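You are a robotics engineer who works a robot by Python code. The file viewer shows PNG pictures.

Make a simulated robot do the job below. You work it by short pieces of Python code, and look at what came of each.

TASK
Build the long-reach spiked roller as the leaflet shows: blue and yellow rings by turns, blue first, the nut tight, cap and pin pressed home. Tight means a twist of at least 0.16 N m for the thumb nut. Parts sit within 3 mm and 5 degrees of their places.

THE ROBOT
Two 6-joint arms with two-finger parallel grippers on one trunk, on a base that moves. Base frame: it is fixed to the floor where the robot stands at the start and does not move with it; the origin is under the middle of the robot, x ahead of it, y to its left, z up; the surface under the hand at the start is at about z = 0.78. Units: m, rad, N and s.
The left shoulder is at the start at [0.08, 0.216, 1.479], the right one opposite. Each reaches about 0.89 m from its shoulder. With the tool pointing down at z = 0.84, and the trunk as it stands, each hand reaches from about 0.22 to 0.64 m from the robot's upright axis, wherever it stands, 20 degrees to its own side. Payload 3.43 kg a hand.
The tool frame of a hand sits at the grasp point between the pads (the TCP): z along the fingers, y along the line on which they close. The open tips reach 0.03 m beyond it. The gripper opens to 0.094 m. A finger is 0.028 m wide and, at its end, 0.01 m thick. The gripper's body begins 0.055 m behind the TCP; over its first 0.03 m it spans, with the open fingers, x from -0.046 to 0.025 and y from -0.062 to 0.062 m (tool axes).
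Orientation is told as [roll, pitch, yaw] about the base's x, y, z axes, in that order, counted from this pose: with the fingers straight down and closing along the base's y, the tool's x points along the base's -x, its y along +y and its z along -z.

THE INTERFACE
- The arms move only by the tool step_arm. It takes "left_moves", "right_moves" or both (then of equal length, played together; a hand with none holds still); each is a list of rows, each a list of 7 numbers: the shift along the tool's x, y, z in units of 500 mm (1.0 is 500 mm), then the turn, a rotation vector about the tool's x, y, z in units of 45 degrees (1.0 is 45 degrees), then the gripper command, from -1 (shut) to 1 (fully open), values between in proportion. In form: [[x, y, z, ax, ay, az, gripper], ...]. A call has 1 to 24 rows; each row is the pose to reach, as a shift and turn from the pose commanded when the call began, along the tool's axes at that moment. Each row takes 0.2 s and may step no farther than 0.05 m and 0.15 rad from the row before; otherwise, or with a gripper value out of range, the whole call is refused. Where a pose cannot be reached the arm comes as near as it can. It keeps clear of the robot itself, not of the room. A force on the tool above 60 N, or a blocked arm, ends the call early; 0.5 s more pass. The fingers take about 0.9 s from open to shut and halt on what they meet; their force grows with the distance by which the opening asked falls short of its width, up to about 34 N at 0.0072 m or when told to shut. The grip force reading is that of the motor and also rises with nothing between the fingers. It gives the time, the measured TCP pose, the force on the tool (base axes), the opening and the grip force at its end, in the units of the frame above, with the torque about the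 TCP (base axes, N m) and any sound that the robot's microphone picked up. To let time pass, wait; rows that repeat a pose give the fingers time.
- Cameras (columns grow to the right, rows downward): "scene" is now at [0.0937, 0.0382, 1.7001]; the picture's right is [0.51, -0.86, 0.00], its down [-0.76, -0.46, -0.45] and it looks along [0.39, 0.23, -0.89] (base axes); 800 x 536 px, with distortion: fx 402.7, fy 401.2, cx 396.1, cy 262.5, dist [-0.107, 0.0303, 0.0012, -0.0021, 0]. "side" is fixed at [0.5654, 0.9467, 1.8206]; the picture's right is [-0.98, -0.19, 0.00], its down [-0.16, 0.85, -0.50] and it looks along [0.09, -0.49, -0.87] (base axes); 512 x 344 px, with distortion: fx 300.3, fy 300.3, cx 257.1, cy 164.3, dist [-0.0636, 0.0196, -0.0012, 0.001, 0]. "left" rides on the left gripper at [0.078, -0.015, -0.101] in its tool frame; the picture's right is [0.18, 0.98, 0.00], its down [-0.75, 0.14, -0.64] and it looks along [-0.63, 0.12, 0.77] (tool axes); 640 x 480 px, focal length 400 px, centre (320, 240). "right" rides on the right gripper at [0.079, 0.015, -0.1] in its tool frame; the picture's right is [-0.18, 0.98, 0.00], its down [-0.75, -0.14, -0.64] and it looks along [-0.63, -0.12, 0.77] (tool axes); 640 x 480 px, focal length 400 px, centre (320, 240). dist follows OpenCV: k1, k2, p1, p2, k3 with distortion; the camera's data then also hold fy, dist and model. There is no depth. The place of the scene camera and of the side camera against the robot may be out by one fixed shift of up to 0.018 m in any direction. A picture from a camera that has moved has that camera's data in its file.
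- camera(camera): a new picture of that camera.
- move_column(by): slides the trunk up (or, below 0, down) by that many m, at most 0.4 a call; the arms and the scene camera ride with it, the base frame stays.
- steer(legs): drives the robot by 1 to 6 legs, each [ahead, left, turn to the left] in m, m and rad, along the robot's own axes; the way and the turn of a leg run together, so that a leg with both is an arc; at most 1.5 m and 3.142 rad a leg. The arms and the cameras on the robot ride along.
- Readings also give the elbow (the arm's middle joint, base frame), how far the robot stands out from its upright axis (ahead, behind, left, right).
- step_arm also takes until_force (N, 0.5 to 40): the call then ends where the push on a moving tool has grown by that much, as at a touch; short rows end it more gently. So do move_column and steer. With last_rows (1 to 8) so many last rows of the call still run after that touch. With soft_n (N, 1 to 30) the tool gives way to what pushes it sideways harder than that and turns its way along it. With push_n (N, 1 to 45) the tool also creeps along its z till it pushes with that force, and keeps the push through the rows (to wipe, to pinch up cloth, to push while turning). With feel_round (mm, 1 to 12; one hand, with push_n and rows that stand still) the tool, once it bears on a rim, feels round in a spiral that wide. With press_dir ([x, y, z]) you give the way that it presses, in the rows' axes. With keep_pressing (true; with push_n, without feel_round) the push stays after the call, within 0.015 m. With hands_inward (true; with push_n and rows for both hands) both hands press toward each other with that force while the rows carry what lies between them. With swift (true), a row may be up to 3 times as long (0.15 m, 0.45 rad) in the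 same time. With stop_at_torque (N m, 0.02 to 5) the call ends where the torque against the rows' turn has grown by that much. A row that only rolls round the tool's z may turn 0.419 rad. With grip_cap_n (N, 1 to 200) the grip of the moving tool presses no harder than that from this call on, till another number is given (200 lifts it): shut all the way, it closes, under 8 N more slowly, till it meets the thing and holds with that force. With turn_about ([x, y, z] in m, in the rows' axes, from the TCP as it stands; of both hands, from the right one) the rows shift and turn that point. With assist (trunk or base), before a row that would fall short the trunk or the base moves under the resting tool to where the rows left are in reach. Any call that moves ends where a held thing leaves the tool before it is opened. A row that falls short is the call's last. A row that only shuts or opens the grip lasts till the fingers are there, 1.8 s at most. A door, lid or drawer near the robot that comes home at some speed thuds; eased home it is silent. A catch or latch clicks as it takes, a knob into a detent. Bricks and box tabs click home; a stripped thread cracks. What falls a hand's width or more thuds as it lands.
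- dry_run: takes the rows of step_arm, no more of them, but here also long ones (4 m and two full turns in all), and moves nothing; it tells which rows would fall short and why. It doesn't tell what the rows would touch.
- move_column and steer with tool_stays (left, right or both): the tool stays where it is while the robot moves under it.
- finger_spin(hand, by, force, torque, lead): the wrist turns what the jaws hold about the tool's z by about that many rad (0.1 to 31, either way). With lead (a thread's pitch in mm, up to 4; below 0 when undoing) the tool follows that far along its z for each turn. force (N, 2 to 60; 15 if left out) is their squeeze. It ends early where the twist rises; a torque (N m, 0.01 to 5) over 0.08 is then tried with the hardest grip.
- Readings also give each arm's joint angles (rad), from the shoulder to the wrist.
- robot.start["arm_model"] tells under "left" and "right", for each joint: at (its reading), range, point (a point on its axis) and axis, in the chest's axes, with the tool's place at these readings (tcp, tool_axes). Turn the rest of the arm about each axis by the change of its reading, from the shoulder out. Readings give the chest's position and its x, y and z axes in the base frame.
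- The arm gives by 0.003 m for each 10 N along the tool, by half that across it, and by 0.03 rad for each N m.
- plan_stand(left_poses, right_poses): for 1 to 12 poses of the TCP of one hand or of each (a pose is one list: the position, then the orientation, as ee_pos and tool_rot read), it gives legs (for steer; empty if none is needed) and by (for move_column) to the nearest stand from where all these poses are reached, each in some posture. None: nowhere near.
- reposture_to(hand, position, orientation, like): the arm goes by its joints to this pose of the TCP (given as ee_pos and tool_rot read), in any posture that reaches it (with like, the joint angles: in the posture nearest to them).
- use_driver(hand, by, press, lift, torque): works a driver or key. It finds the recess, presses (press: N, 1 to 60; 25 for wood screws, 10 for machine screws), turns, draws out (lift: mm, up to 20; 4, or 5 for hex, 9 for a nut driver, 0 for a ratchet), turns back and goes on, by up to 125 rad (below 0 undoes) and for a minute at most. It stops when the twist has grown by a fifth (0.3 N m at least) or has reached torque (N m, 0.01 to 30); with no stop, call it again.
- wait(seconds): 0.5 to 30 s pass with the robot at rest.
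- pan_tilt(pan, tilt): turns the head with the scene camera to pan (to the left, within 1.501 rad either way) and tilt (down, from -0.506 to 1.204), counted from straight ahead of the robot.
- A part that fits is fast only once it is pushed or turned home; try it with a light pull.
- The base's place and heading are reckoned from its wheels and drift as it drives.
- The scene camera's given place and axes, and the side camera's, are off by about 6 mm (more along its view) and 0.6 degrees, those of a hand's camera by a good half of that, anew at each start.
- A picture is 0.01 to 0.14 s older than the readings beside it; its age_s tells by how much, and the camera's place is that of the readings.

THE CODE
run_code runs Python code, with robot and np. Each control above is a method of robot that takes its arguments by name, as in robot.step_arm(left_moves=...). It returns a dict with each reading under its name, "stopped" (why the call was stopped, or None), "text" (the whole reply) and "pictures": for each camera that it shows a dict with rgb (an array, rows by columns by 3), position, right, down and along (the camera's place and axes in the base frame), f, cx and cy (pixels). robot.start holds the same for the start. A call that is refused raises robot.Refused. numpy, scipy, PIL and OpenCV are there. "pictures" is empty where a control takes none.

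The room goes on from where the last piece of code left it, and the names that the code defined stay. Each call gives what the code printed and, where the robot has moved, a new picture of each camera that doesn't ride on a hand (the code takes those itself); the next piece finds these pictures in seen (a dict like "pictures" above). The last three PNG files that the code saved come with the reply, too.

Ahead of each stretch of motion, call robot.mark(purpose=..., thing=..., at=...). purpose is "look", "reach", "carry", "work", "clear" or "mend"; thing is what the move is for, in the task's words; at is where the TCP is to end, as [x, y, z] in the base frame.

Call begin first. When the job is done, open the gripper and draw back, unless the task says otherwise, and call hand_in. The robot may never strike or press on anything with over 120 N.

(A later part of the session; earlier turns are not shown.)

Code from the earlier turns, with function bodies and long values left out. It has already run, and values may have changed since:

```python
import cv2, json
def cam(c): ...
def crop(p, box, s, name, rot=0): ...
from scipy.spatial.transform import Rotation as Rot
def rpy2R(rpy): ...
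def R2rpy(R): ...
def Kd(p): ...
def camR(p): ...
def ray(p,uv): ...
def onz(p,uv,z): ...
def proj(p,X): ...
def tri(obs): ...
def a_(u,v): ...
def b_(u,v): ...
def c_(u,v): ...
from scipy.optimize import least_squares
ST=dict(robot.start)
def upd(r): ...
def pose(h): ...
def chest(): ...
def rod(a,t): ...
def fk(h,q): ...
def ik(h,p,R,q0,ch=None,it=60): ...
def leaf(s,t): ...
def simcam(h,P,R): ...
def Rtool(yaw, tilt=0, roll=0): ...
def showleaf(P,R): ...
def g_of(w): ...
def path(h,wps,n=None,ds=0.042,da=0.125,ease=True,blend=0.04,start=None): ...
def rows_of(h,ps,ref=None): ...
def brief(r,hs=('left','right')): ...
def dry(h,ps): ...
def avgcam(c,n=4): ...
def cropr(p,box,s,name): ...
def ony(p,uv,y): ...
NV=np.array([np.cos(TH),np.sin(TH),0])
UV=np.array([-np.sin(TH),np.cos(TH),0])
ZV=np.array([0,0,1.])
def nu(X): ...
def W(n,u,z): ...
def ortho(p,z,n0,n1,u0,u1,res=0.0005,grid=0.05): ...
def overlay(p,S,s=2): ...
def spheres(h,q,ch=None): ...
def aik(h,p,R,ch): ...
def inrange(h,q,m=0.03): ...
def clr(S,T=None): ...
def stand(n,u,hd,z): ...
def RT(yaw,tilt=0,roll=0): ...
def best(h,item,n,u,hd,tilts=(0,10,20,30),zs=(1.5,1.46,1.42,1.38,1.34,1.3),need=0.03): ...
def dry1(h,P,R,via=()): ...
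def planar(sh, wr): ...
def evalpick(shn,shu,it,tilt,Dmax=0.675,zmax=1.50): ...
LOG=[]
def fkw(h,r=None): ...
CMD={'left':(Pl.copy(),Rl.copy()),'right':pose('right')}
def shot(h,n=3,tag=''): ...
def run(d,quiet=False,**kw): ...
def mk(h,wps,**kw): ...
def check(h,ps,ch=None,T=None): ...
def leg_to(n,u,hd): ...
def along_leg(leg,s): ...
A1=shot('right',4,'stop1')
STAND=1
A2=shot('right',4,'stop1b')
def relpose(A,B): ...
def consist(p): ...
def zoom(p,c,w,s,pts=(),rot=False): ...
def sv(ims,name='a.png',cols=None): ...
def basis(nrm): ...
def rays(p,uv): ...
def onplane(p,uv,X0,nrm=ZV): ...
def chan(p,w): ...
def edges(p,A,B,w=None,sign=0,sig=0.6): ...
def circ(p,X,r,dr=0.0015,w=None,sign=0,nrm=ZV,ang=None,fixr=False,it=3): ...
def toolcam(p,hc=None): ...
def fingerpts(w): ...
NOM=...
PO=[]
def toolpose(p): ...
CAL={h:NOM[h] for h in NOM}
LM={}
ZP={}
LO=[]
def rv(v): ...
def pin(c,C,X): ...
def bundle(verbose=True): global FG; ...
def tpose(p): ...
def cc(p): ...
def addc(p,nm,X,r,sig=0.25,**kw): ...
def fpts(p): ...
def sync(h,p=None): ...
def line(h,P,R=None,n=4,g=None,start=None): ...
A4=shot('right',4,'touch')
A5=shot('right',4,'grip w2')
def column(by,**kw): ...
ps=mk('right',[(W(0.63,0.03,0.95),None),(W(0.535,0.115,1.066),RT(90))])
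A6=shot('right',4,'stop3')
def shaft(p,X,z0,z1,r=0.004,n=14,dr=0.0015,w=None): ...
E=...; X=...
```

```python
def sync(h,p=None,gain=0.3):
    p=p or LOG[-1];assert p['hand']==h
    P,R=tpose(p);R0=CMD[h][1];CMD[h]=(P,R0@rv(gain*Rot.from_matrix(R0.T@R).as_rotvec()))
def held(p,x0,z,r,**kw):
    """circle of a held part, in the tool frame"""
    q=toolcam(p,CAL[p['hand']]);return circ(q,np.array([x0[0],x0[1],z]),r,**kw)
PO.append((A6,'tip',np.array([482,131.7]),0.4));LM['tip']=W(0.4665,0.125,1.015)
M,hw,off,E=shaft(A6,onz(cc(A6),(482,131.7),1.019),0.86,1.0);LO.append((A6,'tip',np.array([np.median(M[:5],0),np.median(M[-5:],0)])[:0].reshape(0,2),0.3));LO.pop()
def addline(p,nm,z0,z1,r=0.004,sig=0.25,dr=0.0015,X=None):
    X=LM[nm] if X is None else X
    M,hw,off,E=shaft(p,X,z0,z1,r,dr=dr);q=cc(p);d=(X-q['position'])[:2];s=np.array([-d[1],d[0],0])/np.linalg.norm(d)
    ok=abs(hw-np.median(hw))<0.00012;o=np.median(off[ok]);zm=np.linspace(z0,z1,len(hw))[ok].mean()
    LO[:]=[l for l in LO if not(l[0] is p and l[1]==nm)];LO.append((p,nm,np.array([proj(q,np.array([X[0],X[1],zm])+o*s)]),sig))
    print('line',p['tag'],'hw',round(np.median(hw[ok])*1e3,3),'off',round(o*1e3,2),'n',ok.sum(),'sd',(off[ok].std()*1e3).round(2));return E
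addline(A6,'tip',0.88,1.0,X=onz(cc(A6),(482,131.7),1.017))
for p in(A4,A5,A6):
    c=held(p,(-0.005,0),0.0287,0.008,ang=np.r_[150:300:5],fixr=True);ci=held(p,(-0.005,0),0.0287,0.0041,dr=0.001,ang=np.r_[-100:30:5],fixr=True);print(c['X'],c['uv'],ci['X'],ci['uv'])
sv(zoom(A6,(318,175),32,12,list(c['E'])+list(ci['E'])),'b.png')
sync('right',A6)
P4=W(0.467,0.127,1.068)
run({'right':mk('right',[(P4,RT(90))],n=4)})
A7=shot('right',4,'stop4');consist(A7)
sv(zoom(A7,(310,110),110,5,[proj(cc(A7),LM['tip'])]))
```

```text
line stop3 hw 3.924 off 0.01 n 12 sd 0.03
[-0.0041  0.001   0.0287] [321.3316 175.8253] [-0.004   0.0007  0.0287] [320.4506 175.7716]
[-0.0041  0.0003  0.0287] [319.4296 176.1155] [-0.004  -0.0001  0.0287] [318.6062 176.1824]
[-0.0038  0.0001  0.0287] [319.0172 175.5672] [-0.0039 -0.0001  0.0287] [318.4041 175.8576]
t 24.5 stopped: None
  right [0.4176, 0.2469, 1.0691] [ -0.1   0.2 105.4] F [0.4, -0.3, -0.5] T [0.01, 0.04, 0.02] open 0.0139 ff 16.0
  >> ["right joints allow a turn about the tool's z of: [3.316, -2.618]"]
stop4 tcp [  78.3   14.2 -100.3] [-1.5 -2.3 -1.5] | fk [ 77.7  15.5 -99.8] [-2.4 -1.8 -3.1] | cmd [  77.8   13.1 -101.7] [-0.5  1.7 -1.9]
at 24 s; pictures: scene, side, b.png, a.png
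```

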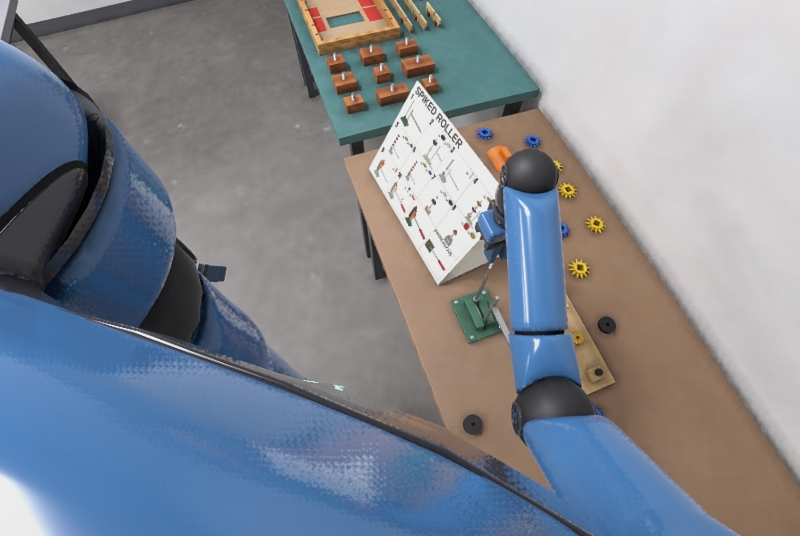

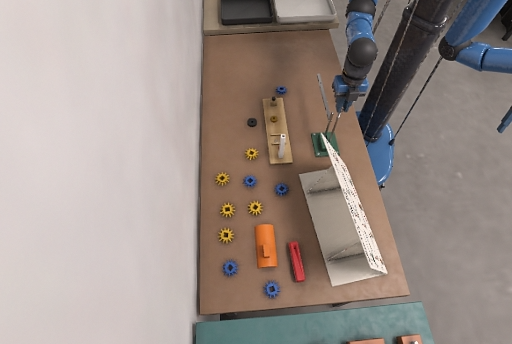

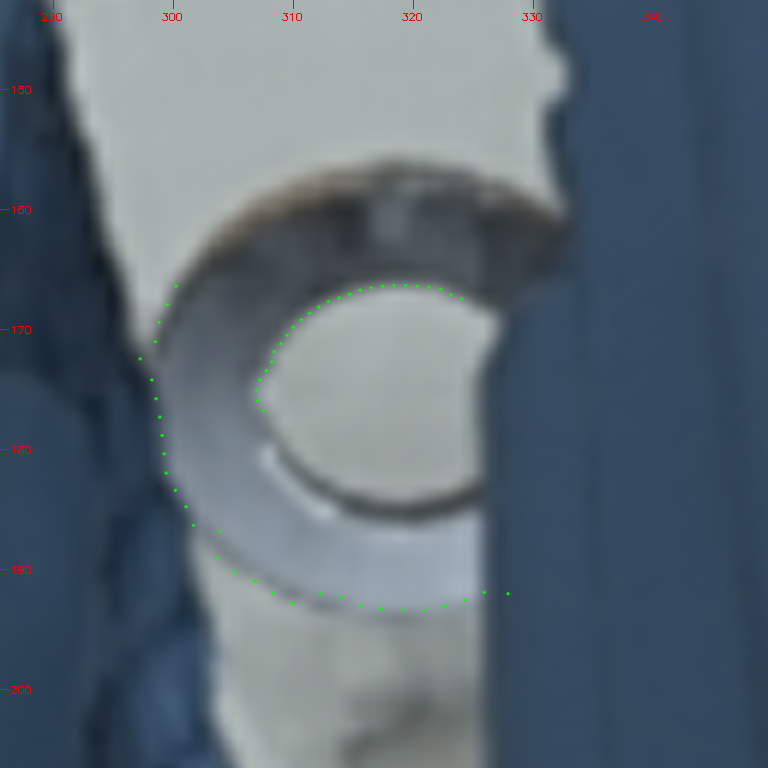

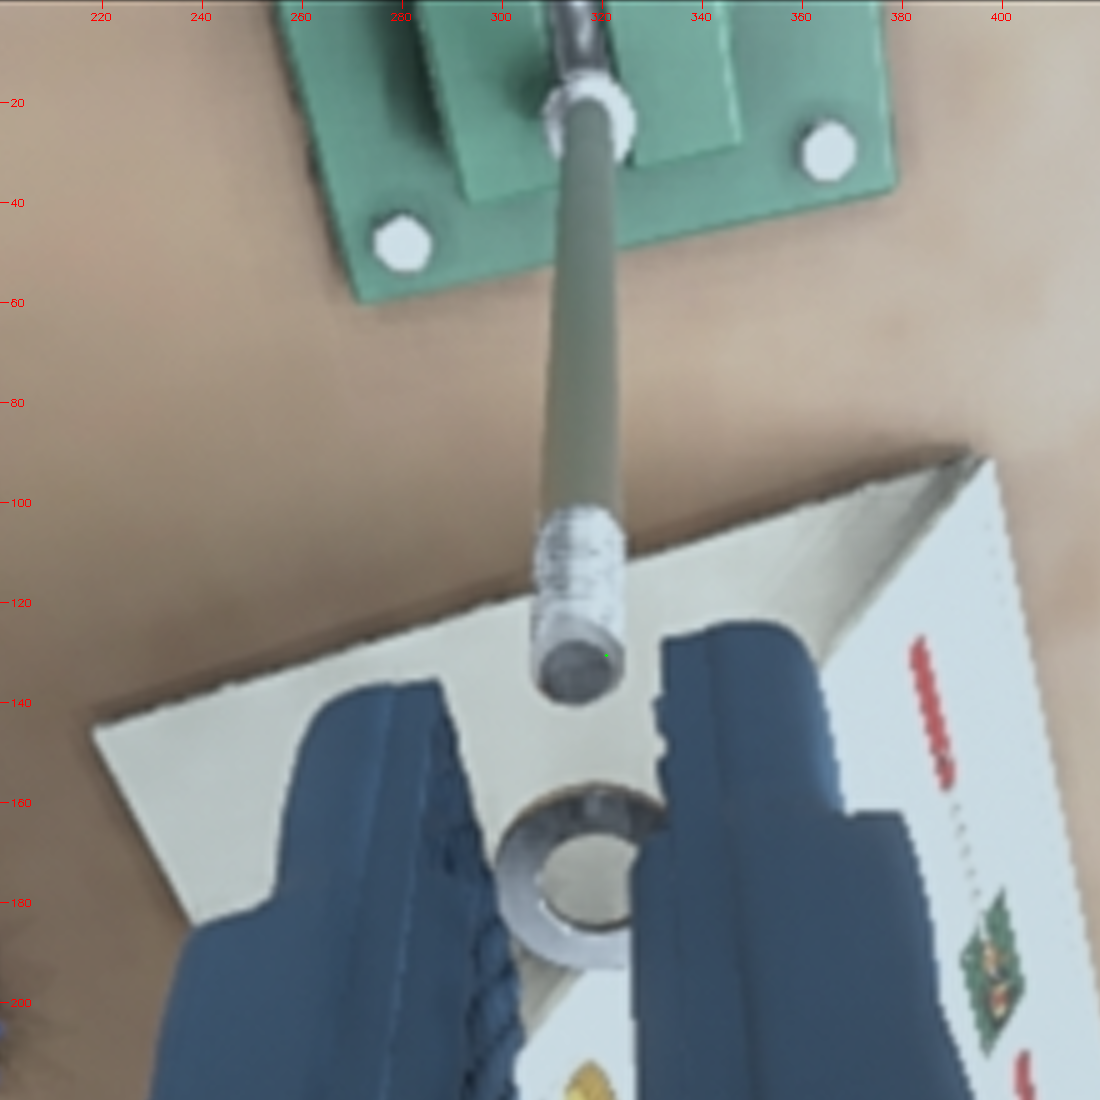

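```python
ims=[]
def addpx(p,nm,uv,z,r,sig=0.25,**kw):
    c=addc(p,nm,onz(cc(p),uv,z),r,sig=sig,**kw)
    if nm not in LM: LM[nm]=c['X']
    print(p['tag'],nm,nu(c['X']),'r',round(c['r']*1e3,2),'res',round(c['res'],2),c['uv']);ims.append(zoom(p,c['uv'],16,10,c['E']));return c
addpx(A7,'tip',(315.2,133.8),1.02,0.003,dr=0.0007,w=(1,1,1),sign=1)
addpx(A6,'tip',(482,131.7),1.02,0.003,dr=0.0007,w=(0,1,1),sign=-1,sig=0.4)
for nm,u6,u7 in[('sA',(355,46.5),(280.2,48.2)),('sB',(443.2,27.3),(365.2,29.7))]:
    addpx(A6,nm,u6,0.792,0.005,w=(1,0,0),sign=-1);addpx(A7,nm,u7,0.792,0.005,w=(1,0,0),sign=-1)
addpx(A2,'sA',(640-1+640-870,479-266),0.792,0.005,w=(1,0,0),sign=-1)
addpx(A1,'sA',(639-231,479-269),0.792,0.005,w=(1,0,0),sign=-1)
addline(A7,'tip',0.88,0.99,X=onz(cc(A7),(315.2,133.8),1.02))
bundle();sv(ims,cols=4)
for p in(A6,A7): addline(p,'tip',0.88,0.99)
```

```text
stop4 tip [0.4689 0.1238 1.02  ] r 2.9 res 0.05 [314.5951 134.284 ]
stop3 tip [0.4683 0.1226 1.02  ] r 3.05 res 0.06 [482.0026 131.7482]
stop3 sA [0.506  0.1425 0.792 ] r 4.52 res 0.05 [354.794   46.5288]
stop4 sA [0.5063 0.1439 0.792 ] r 4.56 res 0.07 [280.3567  48.6267]
stop3 sB [0.4304 0.1414 0.792 ] r 4.4 res 0.05 [443.3468  27.5057]
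stop4 sB [0.4307 0.1429 0.792 ] r 4.45 res 0.05 [365.3871  30.0728]
stop1b sA [0.508 0.143 0.792] r 4.55 res 0.02 [411.7698 213.8044]
stop1 sA [0.5075 0.1433 0.792 ] r 4.84 res 0.02 [408.3991 210.376 ]
line stop4 hw 3.792 off -0.34 n 10 sd 0.11
left d mm,mrad [ 1.2  2.4  0.4  1.6 -1.2 -3.7] sd [0.7 0.8 0.8 4.4 4.8 3.2]
right d mm,mrad [-4.4  0.2 -2.6 -1.4 -6.7 -3.4] sd [0.5 0.3 0.7 1.2 1.6 2.1]
finger [ 0.74 -0.41] drift [-5.8  3.5 11.5] rms pts 0.28 fing 0.95 pose 0.52 lines [[0.3], [0.6]]
   blk1 [ 0.7622 -0.0348  0.7898] [1.2 0.9 2. ]
   nut [ 0.6684 -0.0397  0.7995] [0.6 0.6 1.8]
   sA [0.5067 0.1439 0.7905] [0.4 0.7 1.4]
   sB [0.4308 0.1425 0.7913] [0.7 0.9 2.8]
   tip [0.469  0.123  1.0208] [0.4 0.7 1.1]
   w1 [0.6689 0.0712 0.7887] [0.3 0.7 1. ]
   w2 [0.6499 0.0253 0.7887] [0.3 0.6 1.1]
line stop3 hw 3.838 off -0.05 n 11 sd 0.03
line stop4 hw 3.777 off -0.1 n 10 sd 0.12
at 24 s; pictures: a.png
```

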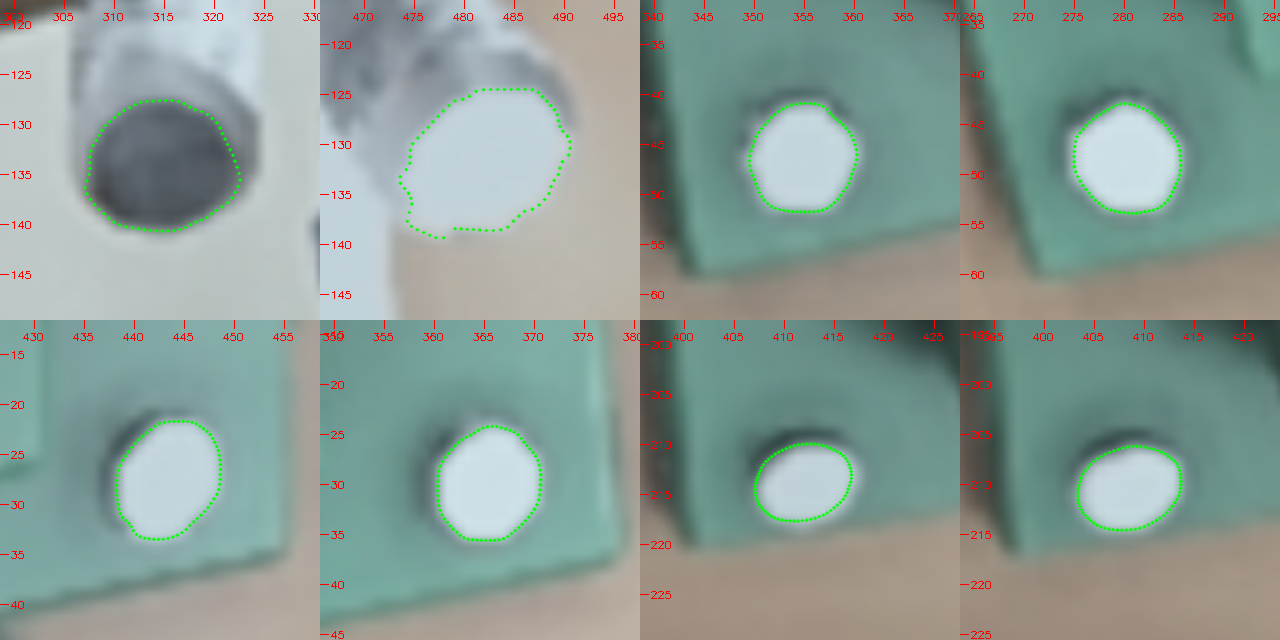

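```python
P,R=tpose(A4);zt=(R.T@(LM['w2']-P))[2];print('washer top in tool',R.T@(LM['w2']-P))
ci=held(A7,(-0.004,0),zt,0.0041,dr=0.001,ang=np.r_[-100:30:5],fixr=True);HW=ci['X'].copy();print(HW)
def tcp_for(X,off,R): return np.array(X)-R@off
sync('right',A7)
Rw=RT(90)
run({'right':mk('right',[(tcp_for(LM['tip']+ZV*0.0045,HW,Rw),Rw)],n=3)})
A8=shot('right',4,'over tip');consist(A8)
P,R=tpose(A8);print('tip in tool',R.T@(LM['tip']-P))
sv(zoom(A8,(318,165),35,14,[proj(cc(A8),LM['tip'])]))
```

```text
washer top in tool [-0.0048  0.0007  0.03  ]
[-0.0046 -0.0002  0.03  ]
t 25.3 stopped: None
  right [0.42, 0.2395, 1.0552] [ -0.1   0.2 105.4] F [-1.7, 0.2, -0.3] T [-0.01, 0.01, -0.01] open 0.0139 ff 16.2
  >> ["right joints allow a turn about the tool's z of: [3.316, -2.618]"]
over tip tcp [  79.5   13.9 -100.2] [-4.  -2.1 -2.5] | fk [ 78.2  15.  -99.7] [-5.  -0.5 -4. ] | cmd [  78.1   14.2 -100.3] [-3.   1.9 -2.9]
tip in tool [-0.0042 -0.0001  0.0343]
at 25 s; pictures: scene, side, a.png
```

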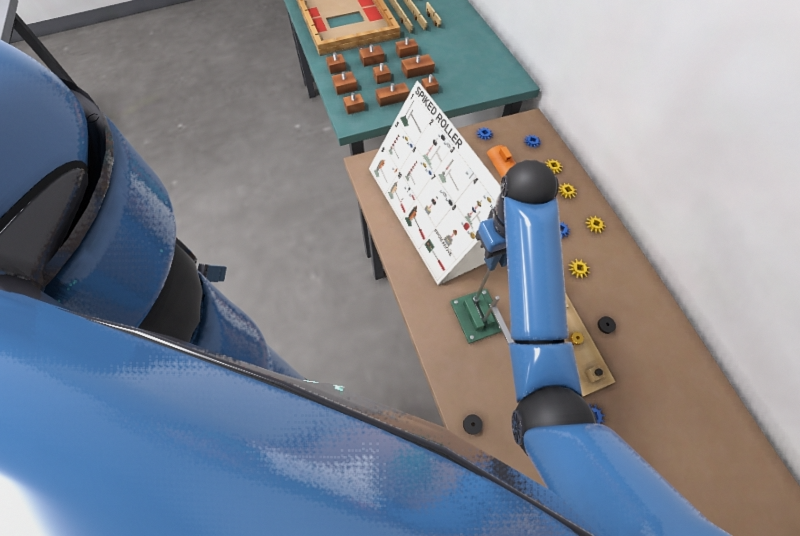

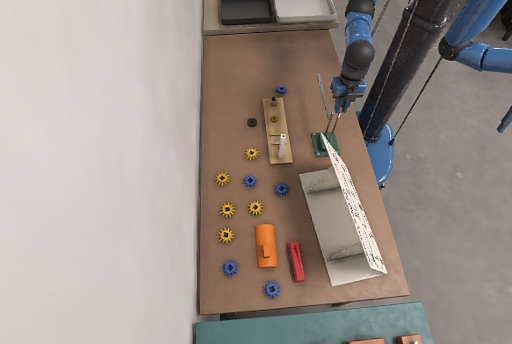

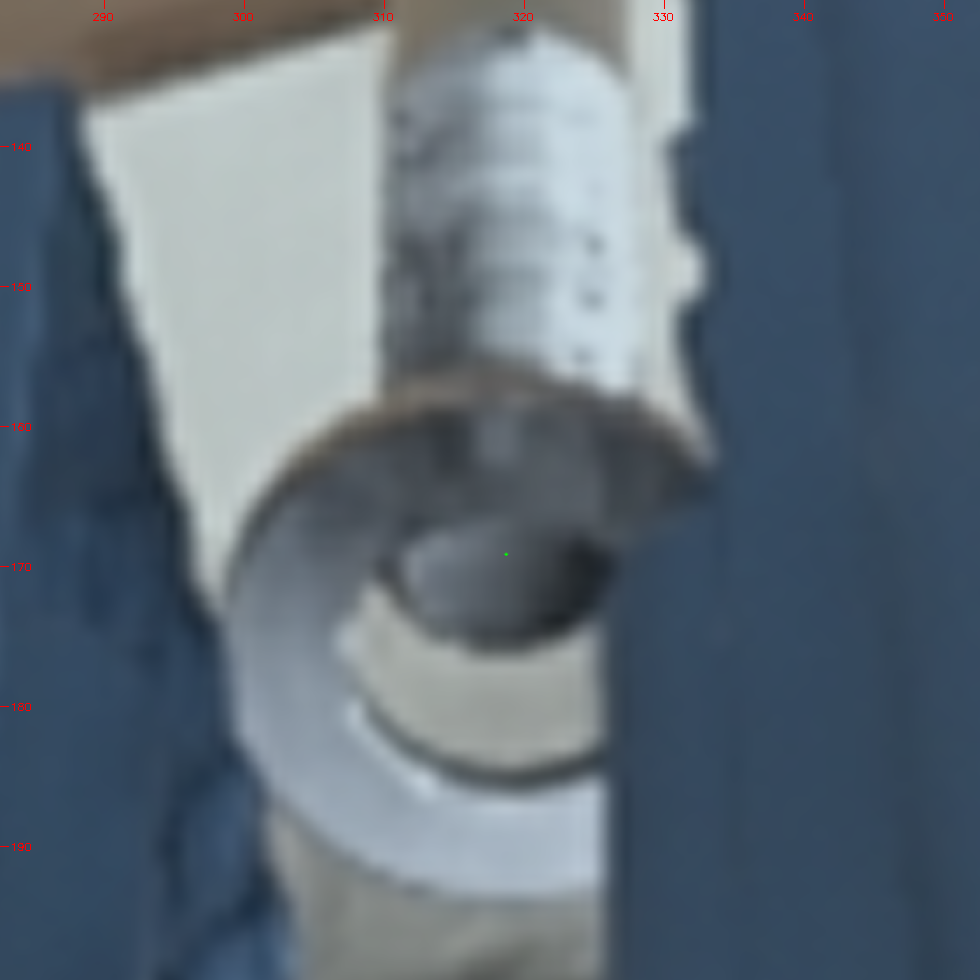

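```python
P,R=CMD['right']
P=P+R@[0.0003,0,0]
r=run({'right':line('right',P-ZV*0.002,n=1)+line('right',P-ZV*0.012,n=7,start=(P-ZV*0.002,R))},until_force=2.5)
A9=shot('right',4,'on tip');consist(A9)
sv(zoom(A9,(318,170),35,14,[proj(cc(A9),LM['tip'])]))
```

```text
t 27.2 stopped: None
  right [0.4197, 0.2387, 1.0424] [ -0.1   0.2 105.4] F [0.9, 1.0, -0.2] T [0.0, 0.02, -0.01] open 0.0139 ff 16.8
  >> ["right joints allow a turn about the tool's z of: [3.316, -2.618]"]
on tip tcp [  79.4   14.7 -100. ] [-1.1 -2.7 -2. ] | fk [ 78.2  15.3 -98.9] [-2.1 -1.4 -1.4] | cmd [ 78.4  15.6 -99.3] [-0.1  1.3 -2.4]
at 27 s; pictures: scene, side, a.png
```

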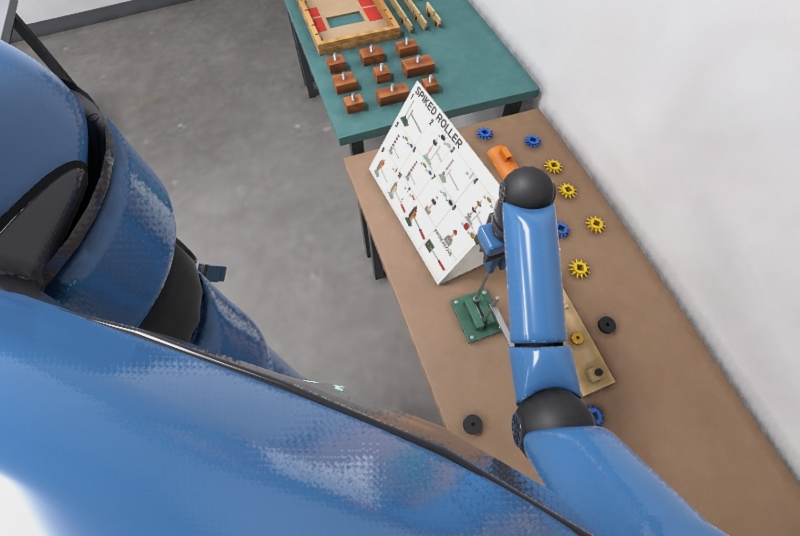

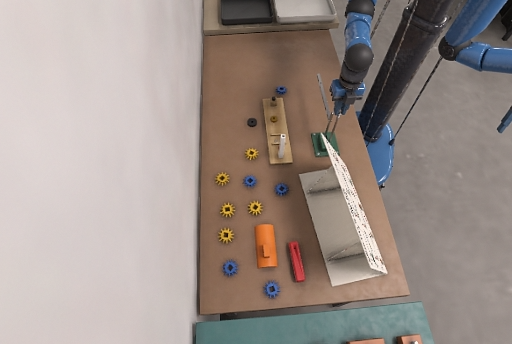

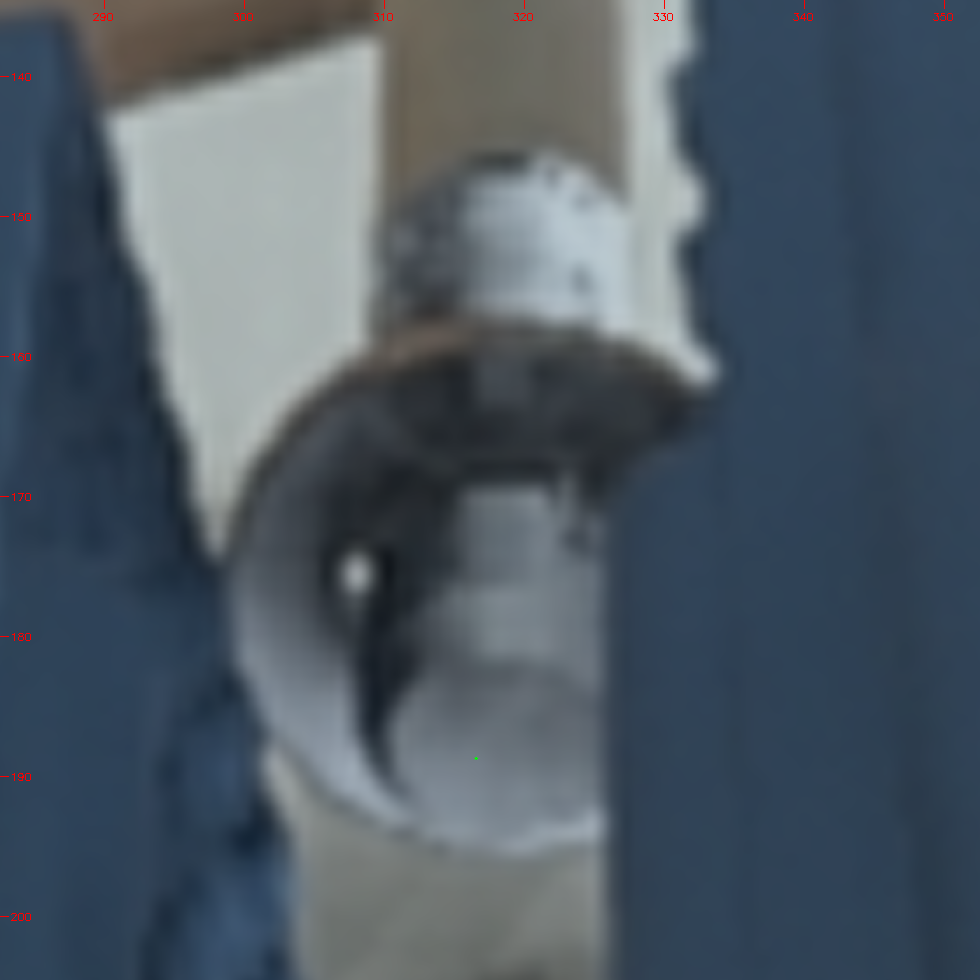

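```python
P,R=CMD['right']
r=run({'right':line('right',P-ZV*0.05,n=8)},until_force=5)
if not r['stopped']:
    robot.mark(purpose='clear',thing='washer',at=CMD['right'][0].tolist())
    run({'right':[(*CMD['right'],g_of(0.036))]})
    A10=shot('right',4,'released w2')
    sv(zoom(A10,(318,110),110,4))
```

```text
t 29.6 stopped: None
  right [0.4215, 0.2392, 0.9922] [ -0.1   0.3 105.4] F [-0.4, 0.6, 0.6] T [-0.01, -0.03, 0.02] open 0.0139 ff 16.6
  >> ["right joints allow a turn about the tool's z of: [3.316, -2.618]"]
t 31.0 stopped: None
  right [0.4215, 0.2396, 0.9921] [ -0.1   0.3 105.4] F [0.5, 0.1, -0.2] T [0.01, -0.01, 0.03] open 0.0362 ff 0.1
  >> ["right joints allow a turn about the tool's z of: [3.316, -2.618]", 'heard: thud']
at 31 s; pictures: scene, side, a.png
```

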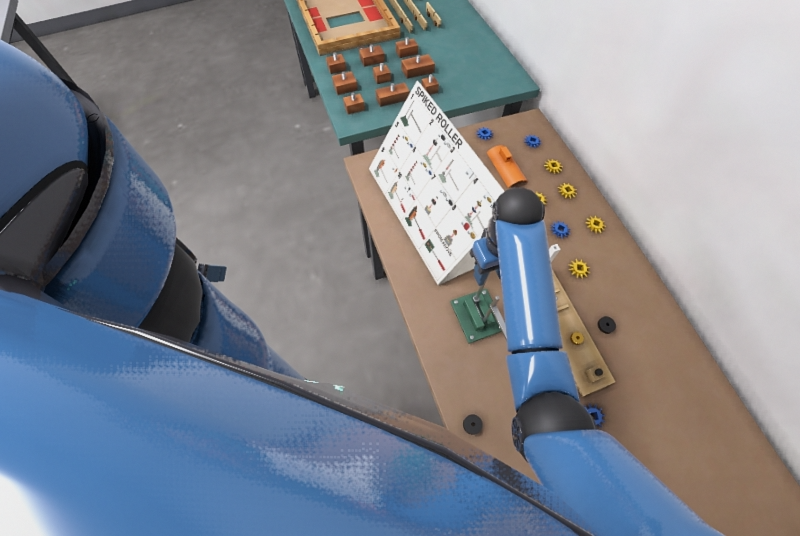

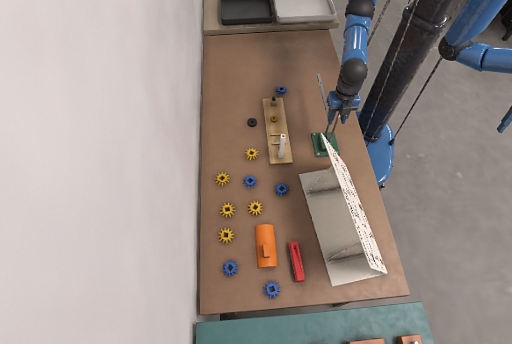

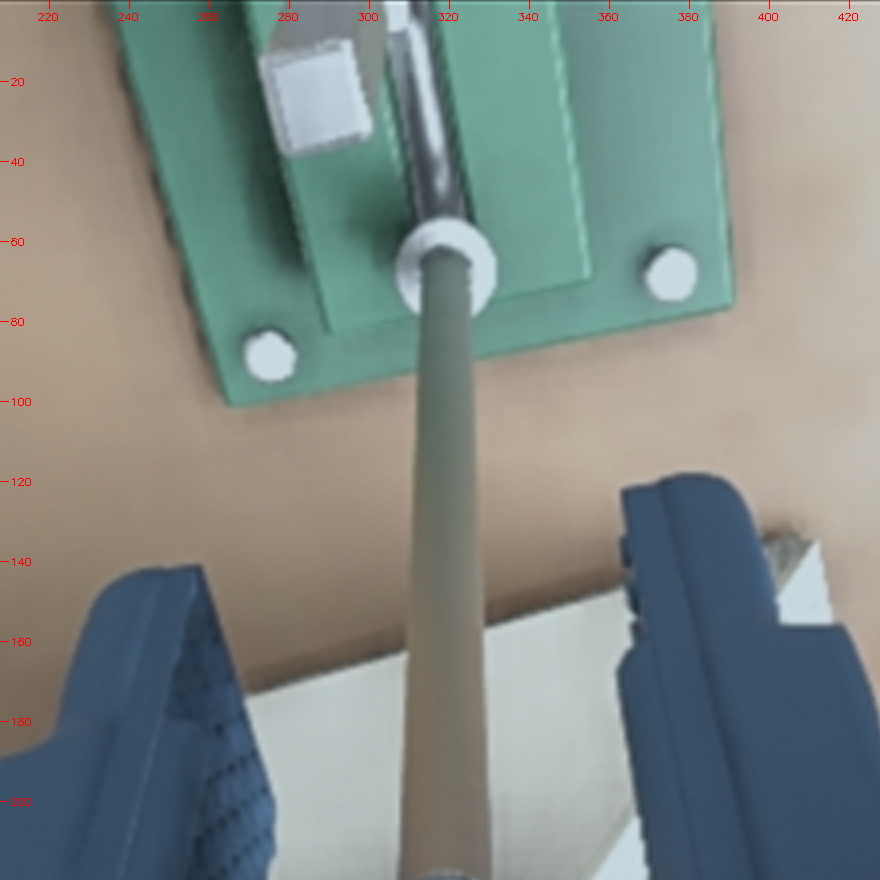

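```python
ims=[]
for k in('sA','sB'): addc(A10,k,LM[k],0.0045,w=(1,0,0),sign=-1)
addline(A10,'tip',0.88,0.98)
sync('right',A10)
Pb=W(0.350,-0.136,0.872)
robot.mark(purpose='reach',thing='black disc',at=W(0.35,-0.136,0.812).tolist())
ps=mk('right',[(W(0.469,0.085,1.025),None,None),(W(0.37,-0.03,1.0),None,g_of(0.07)),(W(0.35,-0.12,0.92),None,None),(Pb,RT(90),g_of(0.07))],blend=0.025);check('right',ps)
t=robot.dry_run(right_moves=rows_of('right',ps,CMD['right']))['text'];print(t)
if t.startswith('every'):
    run({'right':ps});B0=shot('right',4,'pre blk2');consist(B0)
    sv(zoom(B0,(318,130),130,4,[proj(cc(B0),W(0.35,-0.136,0.79))]))
```

```text
line released w2 hw 3.805 off -0.52 n 10 sd 0.09
rows 11 leaflet clearance 0.084 at 0 max dq 0.16 q_end [-0.73 -0.36  0.    1.81 -0.   -1.45 -0.14]
every row is in reach
t 33.7 stopped: None
  right [0.3735, -0.0416, 0.8711] [ -0.1   0.3 105.4] F [-0.5, 0.4, -0.5] T [0.03, -0.01, 0.03] open 0.0705 ff 0.0
  >> ["right joints allow a turn about the tool's z of: [3.142, -2.793]"]
pre blk2 tcp [  76.6   15.  -101.2] [ 0.3  1.5 -3.5] | fk [ 78.2  16.1 -99.5] [-0.9  1.4 -1.6] | cmd [  79.4   16.  -100.7] [ 1.3  6.5 -3.9]
at 34 s; pictures: scene, side, a.png
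```

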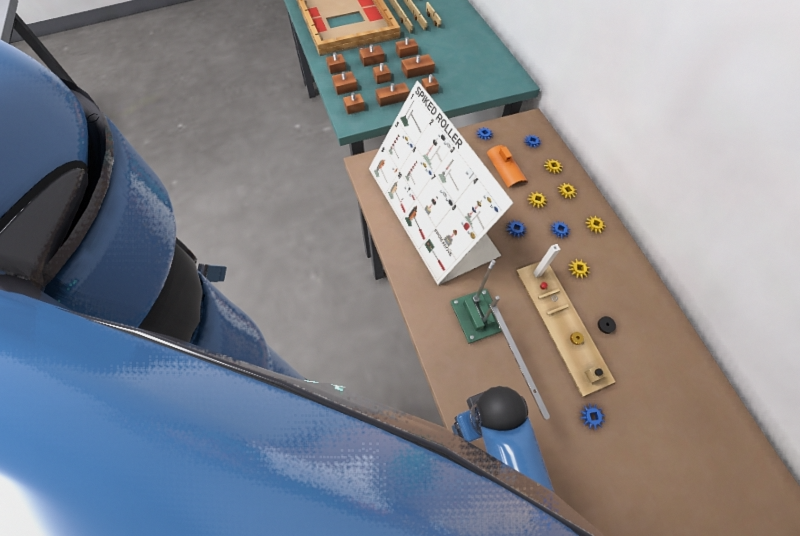

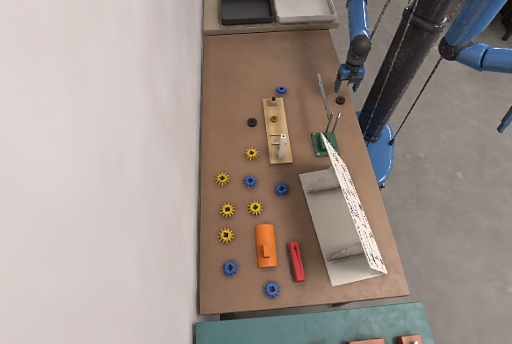

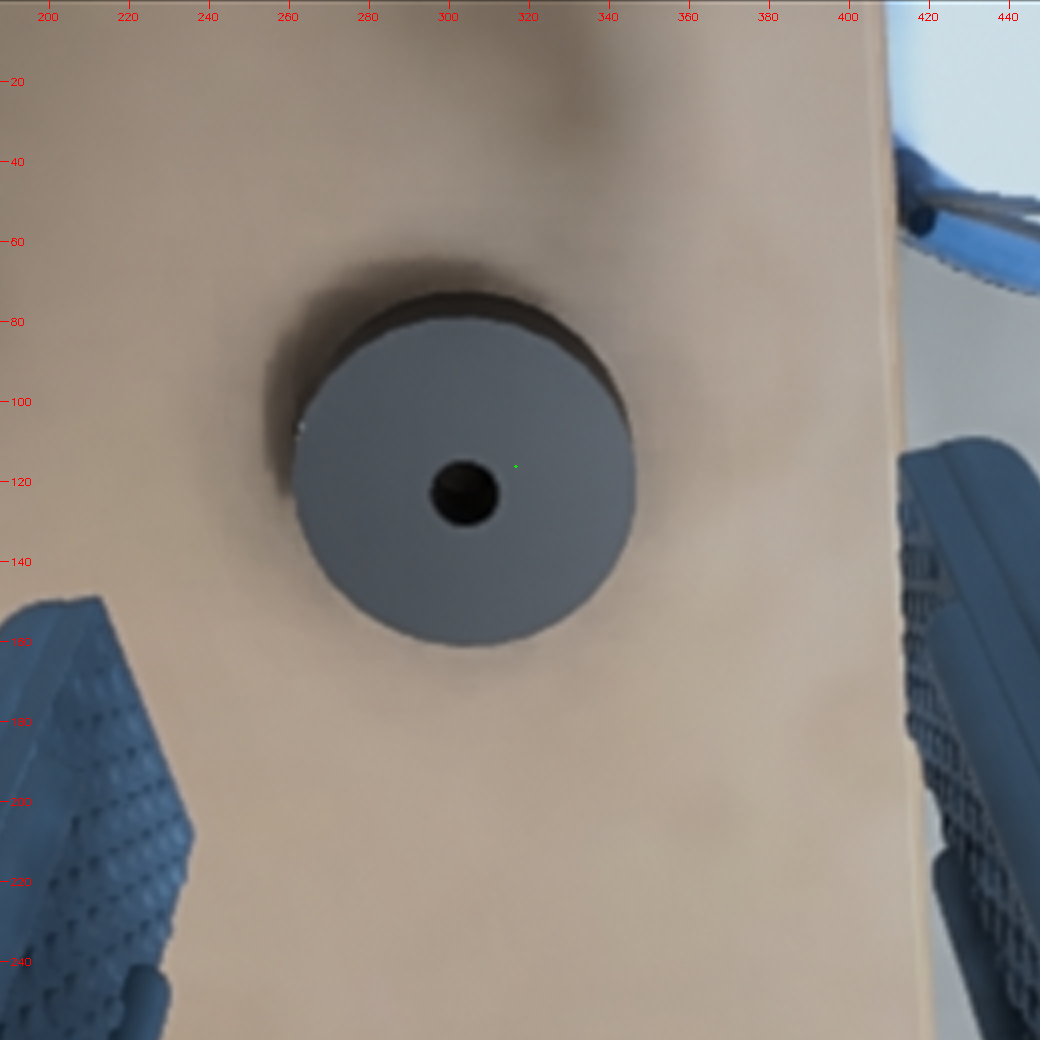

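```python
def campose(p):
    c,C=NOM[p['hand']];U,_,Vt=np.linalg.svd(camR(p)@C.T);R=U@Vt;return p['position']-R@c,R
def hat(h):
    D={}
    for a,b in(('cam','tcp'),('cam','fk'),('tcp','fk')):
        v=np.array([np.r_[relpose(*[campose(p) if k=='cam' else p[k] for k in(a,b)])] for p in LOG if p['hand']==h])
        D[a,b]=v.var(0,ddof=1);print(a,b,'mean',(v.mean(0)*1e3).round(1),'sd',(v.std(0,ddof=1)*1e3).round(2))
    s=(D['cam','tcp']+D['cam','fk']+D['tcp','fk'])/2
    for k,o in(('cam',('tcp','fk')),('tcp',('cam','fk')),('fk',('cam','tcp'))): print(k,(np.sqrt(np.clip(s-D[o],0,1))*1e3).round(2))
hat('right')
c=circ(cc(B0),onz(cc(B0),(304,122.5),0.79),0.0042,dr=0.001,w=(1,1,1),sign=1);co=circ(cc(B0),c['X'],0.02,dr=0.001)
print(nu(c['X']),c['r'],nu(co['X']),co['r'])
```

```text
cam tcp mean [ 0.2 -0.1  0.5  1.6  1.6  2. ] sd [0.84 0.64 0.56 1.83 1.55 1.15]
cam fk mean [ 0.3 -0.7 -0.6  2.4  1.1  2. ] sd [0.74 0.83 0.54 1.47 1.3  1.33]
tcp fk mean [ 0.1 -0.6 -1.   0.9 -0.5 -0. ] sd [1.05 0.67 0.52 0.74 1.74 1.41]
cam [0.27 0.56 0.41 1.58 0.74 0.74]
tcp [0.8  0.3  0.38 0.93 1.37 0.88]
fk [0.68 0.6  0.35 0.   1.07 1.1 ]
[ 0.3567 -0.1337  0.79  ] 0.004111607117642783 [ 0.3567 -0.1338  0.79  ] 0.020773352035495095
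at 34 s; pictures: none, as the robot has not moved
```

```python
def toolpose(p):
    L=[campose(p),p['tcp'],p['fk']]
    return np.mean([l[0] for l in L],0),Rot.from_matrix(np.array([l[1] for l in L])).mean().as_matrix()
SP,SR=0.00033,0.0008
PO.append((B0,'blk2',c['uv'],0.2));LM['blk2']=c['X'];ZP['blk2']=(0.79,0.002)
bundle(verbose=['tip','blk2','w2'])
sync('right',B0)
X=LM['blk2']
run({'right':mk('right',[(np.array([X[0],X[1],0.8122]),RT(90),g_of(0.056))],n=4)})
B1=shot('right',3,'at blk2')
c=addc(B1,'blk2',LM['blk2'],0.0041,dr=0.001,w=(1,1,1),sign=1);P,R=tpose(B1);print(R.T@(c['X']-P))
run({'right':[(*CMD['right'],-1.0)]},grip_cap_n=22)
B2=shot('right',3,'grip blk2');sv(zoom(B2,(318,170),80,5))
```

```text
left d mm,mrad [ 1.1  2.4  0.5  1.6 -1.1 -3.7] sd [0.7 0.8 0.7 4.4 4.8 3.2]
right d mm,mrad [-4.3  0.1 -2.6 -2.6 -7.1 -3. ] sd [0.5 0.3 0.6 1.  1.4 1.8]
finger [ 0.73 -0.42] drift [-5.2  3.1 12.4] rms pts 0.29 fing 0.96 pose 0.39 lines [[0.3], [0.6], [0.0]]
   blk2 [ 0.3571 -0.1334  0.79  ] [0.4 1.  2. ]
   tip [0.4694 0.1229 1.0212] [0.3 0.6 1. ]
   w2 [0.6501 0.0252 0.789 ] [0.2 0.6 1. ]
t 34.8 stopped: None
  right [0.38, -0.0322, 0.8132] [ -0.2   0.1 105.5] F [-1.1, -0.5, -0.1] T [0.0, -0.03, 0.01] open 0.0572 ff 0.1
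  >> ["right joints allow a turn about the tool's z of: [3.142, -2.793]"]
[ 0.0003 -0.0001  0.0241]
t 36.2 stopped: None
  right [0.3788, -0.0331, 0.8136] [ -0.2   0.1 105.5] F [0.3, -0.2, 2.2] T [0.03, 0.02, -0.02] open 0.0401 ff 19.8
  >> ["right joints allow a turn about the tool's z of: [3.142, -2.793]"]
at 36 s; pictures: scene, side, a.png
```

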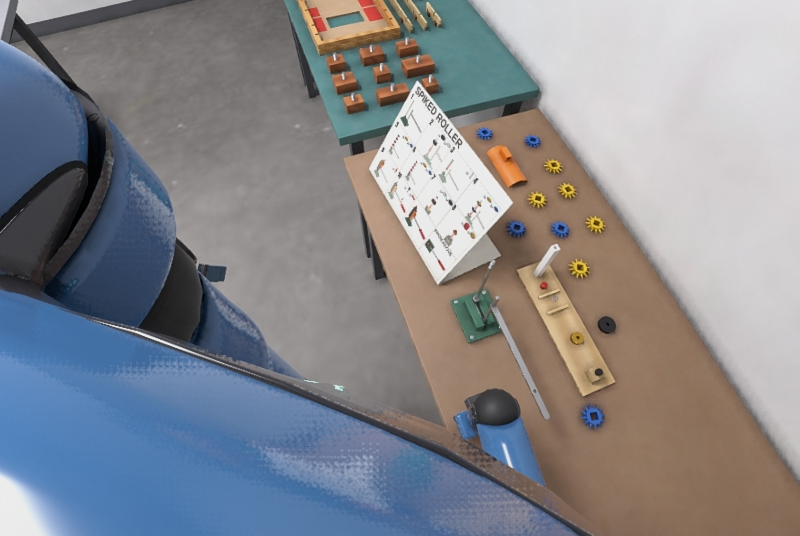

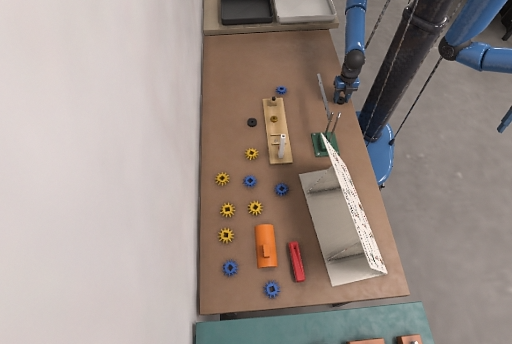

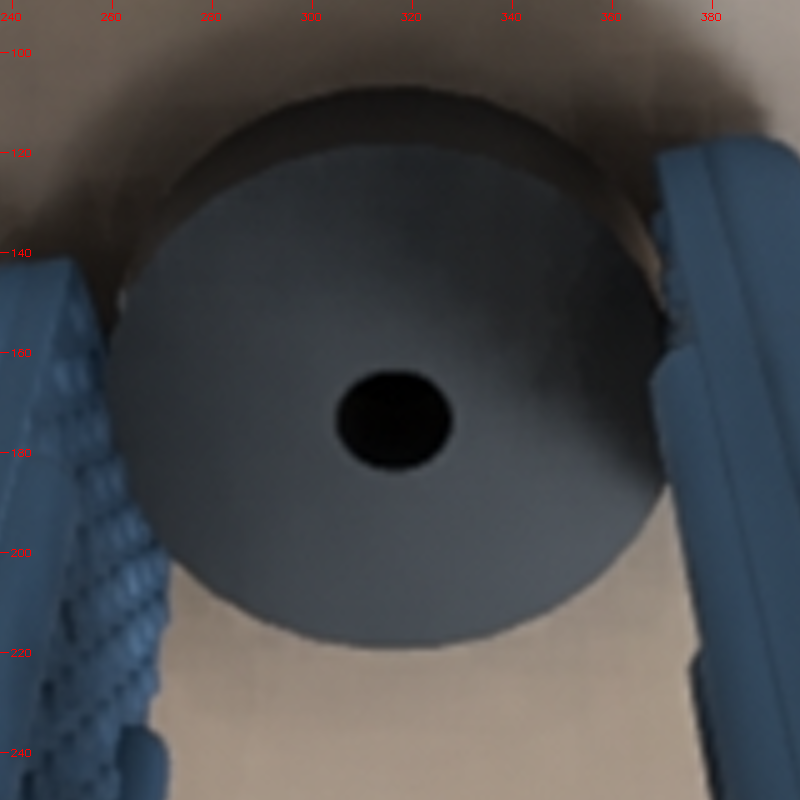

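```python
def locate(p,sp=None,sr=None,verbose=True):
    P0,R0=toolpose(p);c,C=CAL[p['hand']];po=[o for o in PO if o[0] is p];lo=[o for o in LO if o[0] is p]
    def res(v):
        P=P0+v[:3];R=rv(v[3:])@R0;cs=(P+R@c,R@C)
        a=[(pin(*cs,LM[nm])[0]-uv)/(sg*1.5) for _,nm,uv,sg in po]
        for _,nm,uvs,sg in lo:
            e=pin(*cs,np.array([LM[nm],LM[nm]-ZV*0.03]));d=e[1]-e[0];d/=np.linalg.norm(d);a.append((np.array(uvs)-e[0])@[d[1],-d[0]]/(sg*1.5))
        return np.concatenate(a+[v[:3]/(sp or SP),v[3:]/(sr or SR)])
    f=least_squares(res,np.zeros(6),x_scale=1e-3,loss='soft_l1',f_scale=2.5)
    p['fit']=(STAND,(P0+f.x[:3],rv(f.x[3:])@R0))
    if verbose: print('locate',p['tag'],(f.x*1e3).round(1),'res',f.fun[:-6].round(1))
    return p['fit'][1]
def screws(p,names=('sA','sB'),show=None):
    for k in names:
        uv=proj(cc(p),LM[k])
        if not(8<uv[0]<632 and 8<uv[1]<300): continue
        c=circ(cc(p),LM[k],0.0045,dr=0.002,w=(1,0,0),sign=-1)
        good=c['res']<0.15 and 0.004<c['r']<0.0051
        print(' ',k,'ok' if good else 'BAD',round(c['r']*1e3,2),round(c['res'],2),(c['uv']-uv).round(1))
        if good: PO[:]=[o for o in PO if not(o[0] is p and o[1]==k)];PO.append((p,k,c['uv'],0.25))
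for p in(B0,B1):
    co=circ(cc(p),LM['blk2'],0.0208,dr=0.001,ang=np.r_[20:160:5,200:340:5]);print(p['tag'],co['r'],co['res'],np.linalg.norm(co['X']-cc(p)['position']))
robot.mark(purpose='carry',thing='black disc',at=W(0.469,0.123,0.98).tolist())
hd=held(B2,(0,0),0.0238,0.0041,dr=0.001,w=(1,1,1),sign=1);print(hd['X'],hd['r'])
Rw=RT(90);Pp=tcp_for(LM['tip']+ZV*0.015,hd['X'],Rw)
ps=mk('right',[(W(0.357,-0.125,0.88),None),(W(0.39,0.02,1.04),None),(Pp+ZV*0.008-UV*0.03-NV*0.02,None),(Pp,Rw)],blend=0.03);check('right',ps)
run({'right':ps});B3=shot('right',3,'disc over tip')
screws(B3);E=addline(B3,'tip',0.87,0.955);locate(B3)
hd=held(B3,(0,0),0.0238,0.0041,dr=0.001,w=(1,1,1),sign=1);P,R=tpose(B3);print('hole',hd['X'],'tip',R.T@(LM['tip']-P),np.degrees(R2rpy(R)))
sv(zoom(B3,(318,130),130,4,list(E)+list(hd['E'])))
```

```text
pre blk2 0.020821068835023313 0.03623131208431374 0.20235803734646657
at blk2 0.020912137321391477 0.03127478029990714 0.1476150025934396
[-0.     -0.0001  0.0238] 0.004184994918108592
row 8 out of range [-0.6289  0.224   0.      1.7777  0.     -2.0017 -0.2422]
rows 12 leaflet clearance 0.093 at 11 max dq 0.2 q_end [-0.56  0.44  0.    1.48  0.   -1.92 -0.31]
t 39.1 stopped: None
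  right [0.4209, 0.2437, 1.0593] [ -0.2   0.1 105.5] F [-0.1, 0.4, -0.1] T [0.02, -0.01, 0.0] open 0.0401 ff 19.4
  >> ["right joints allow a turn about the tool's z of: [3.316, -2.618]"]
  sA ok 4.59 0.07 [-0.6 -0.3]
  sB ok 4.47 0.07 [-0.5 -0.3]
line disc over tip hw 3.811 off -0.46 n 11 sd 0.11
locate disc over tip [-0.3  0.1  0.   0.2  0.3  0. ] res [ 0.3  0.1 -0.   0.1  0.4]
hole [-0.0004 -0.0002  0.0238] tip [0.0005 0.0011 0.0386] [ -0.1107   0.115  105.4944]
at 39 s; pictures: scene, side, a.png
```

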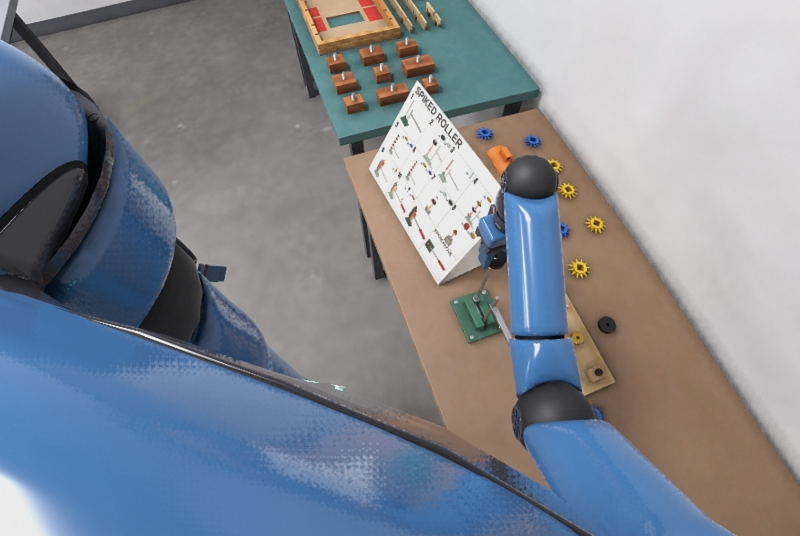

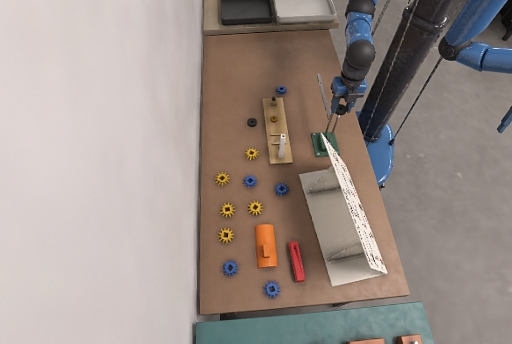

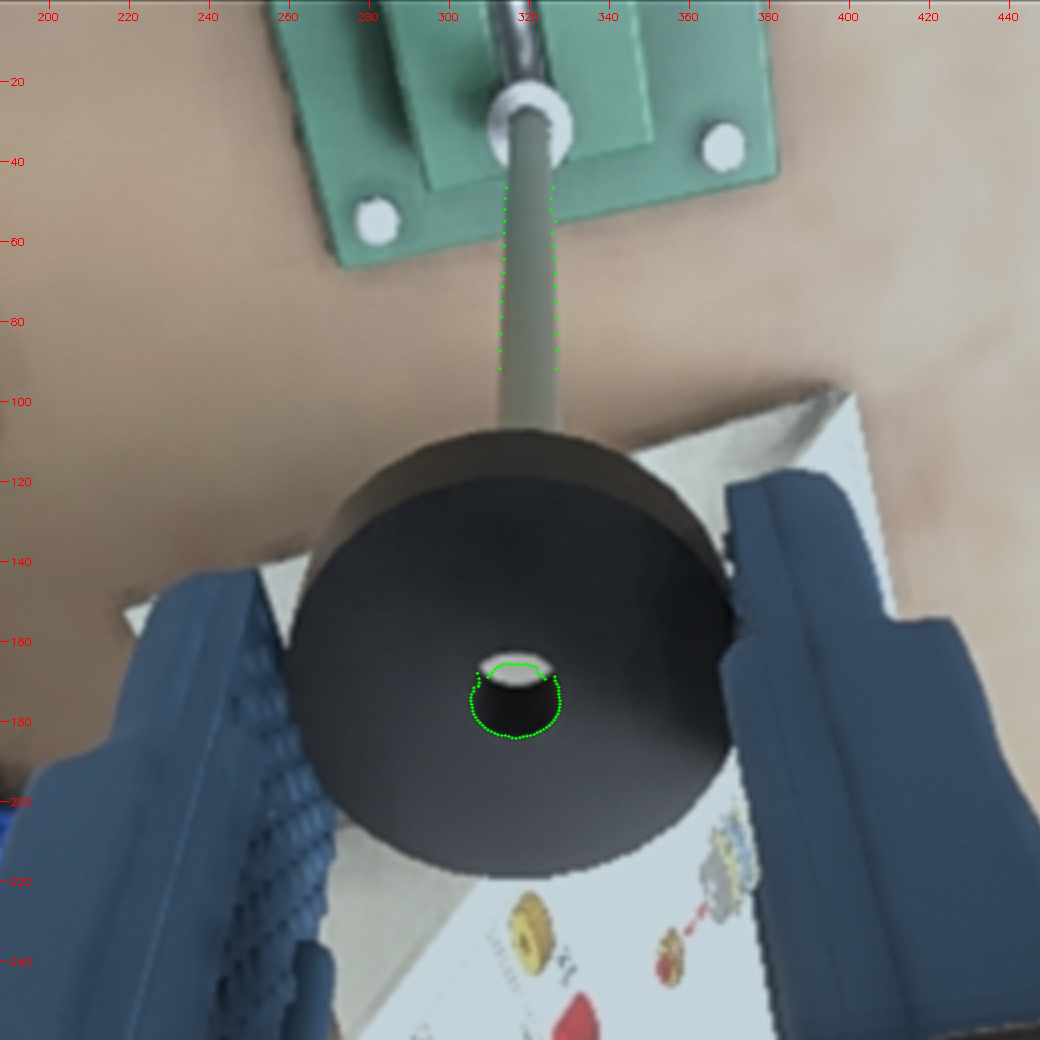

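```python
sync('right',B3);Rw=CMD['right'][1]
HD=np.array([-0.0002,-0.0001,0.024])
Pa=tcp_for(LM['tip']+ZV*0.0125,HD,tpose(B3)[1])
r=run({'right':line('right',Pa,n=2)+line('right',Pa-ZV*0.016,n=8,start=(Pa,Rw))},until_force=4)
B4=shot('right',3,'disc on tip');sv(zoom(B4,(318,150),100,4))
```

```text
t 41.0 stopped: stopped in row 7 (right hand): the force on the tool changed by as much as was asked; the commanded pose now lies on the row's line, as far along as the tool got
  right [0.4188, 0.2433, 1.0516] [ -0.2   0.1 105.5] F [0.4, 1.4, -0.2] T [0.02, -0.04, -0.02] open 0.0401 ff 20.1
  >> ["right joints allow a turn about the tool's z of: [3.316, -2.618]", "stopped in row 7 (right hand): the force on the tool changed by as much as was asked; the commanded pose now lies on the row's line, as far along as the tool got"]
at 41 s; pictures: scene, side, a.png
```

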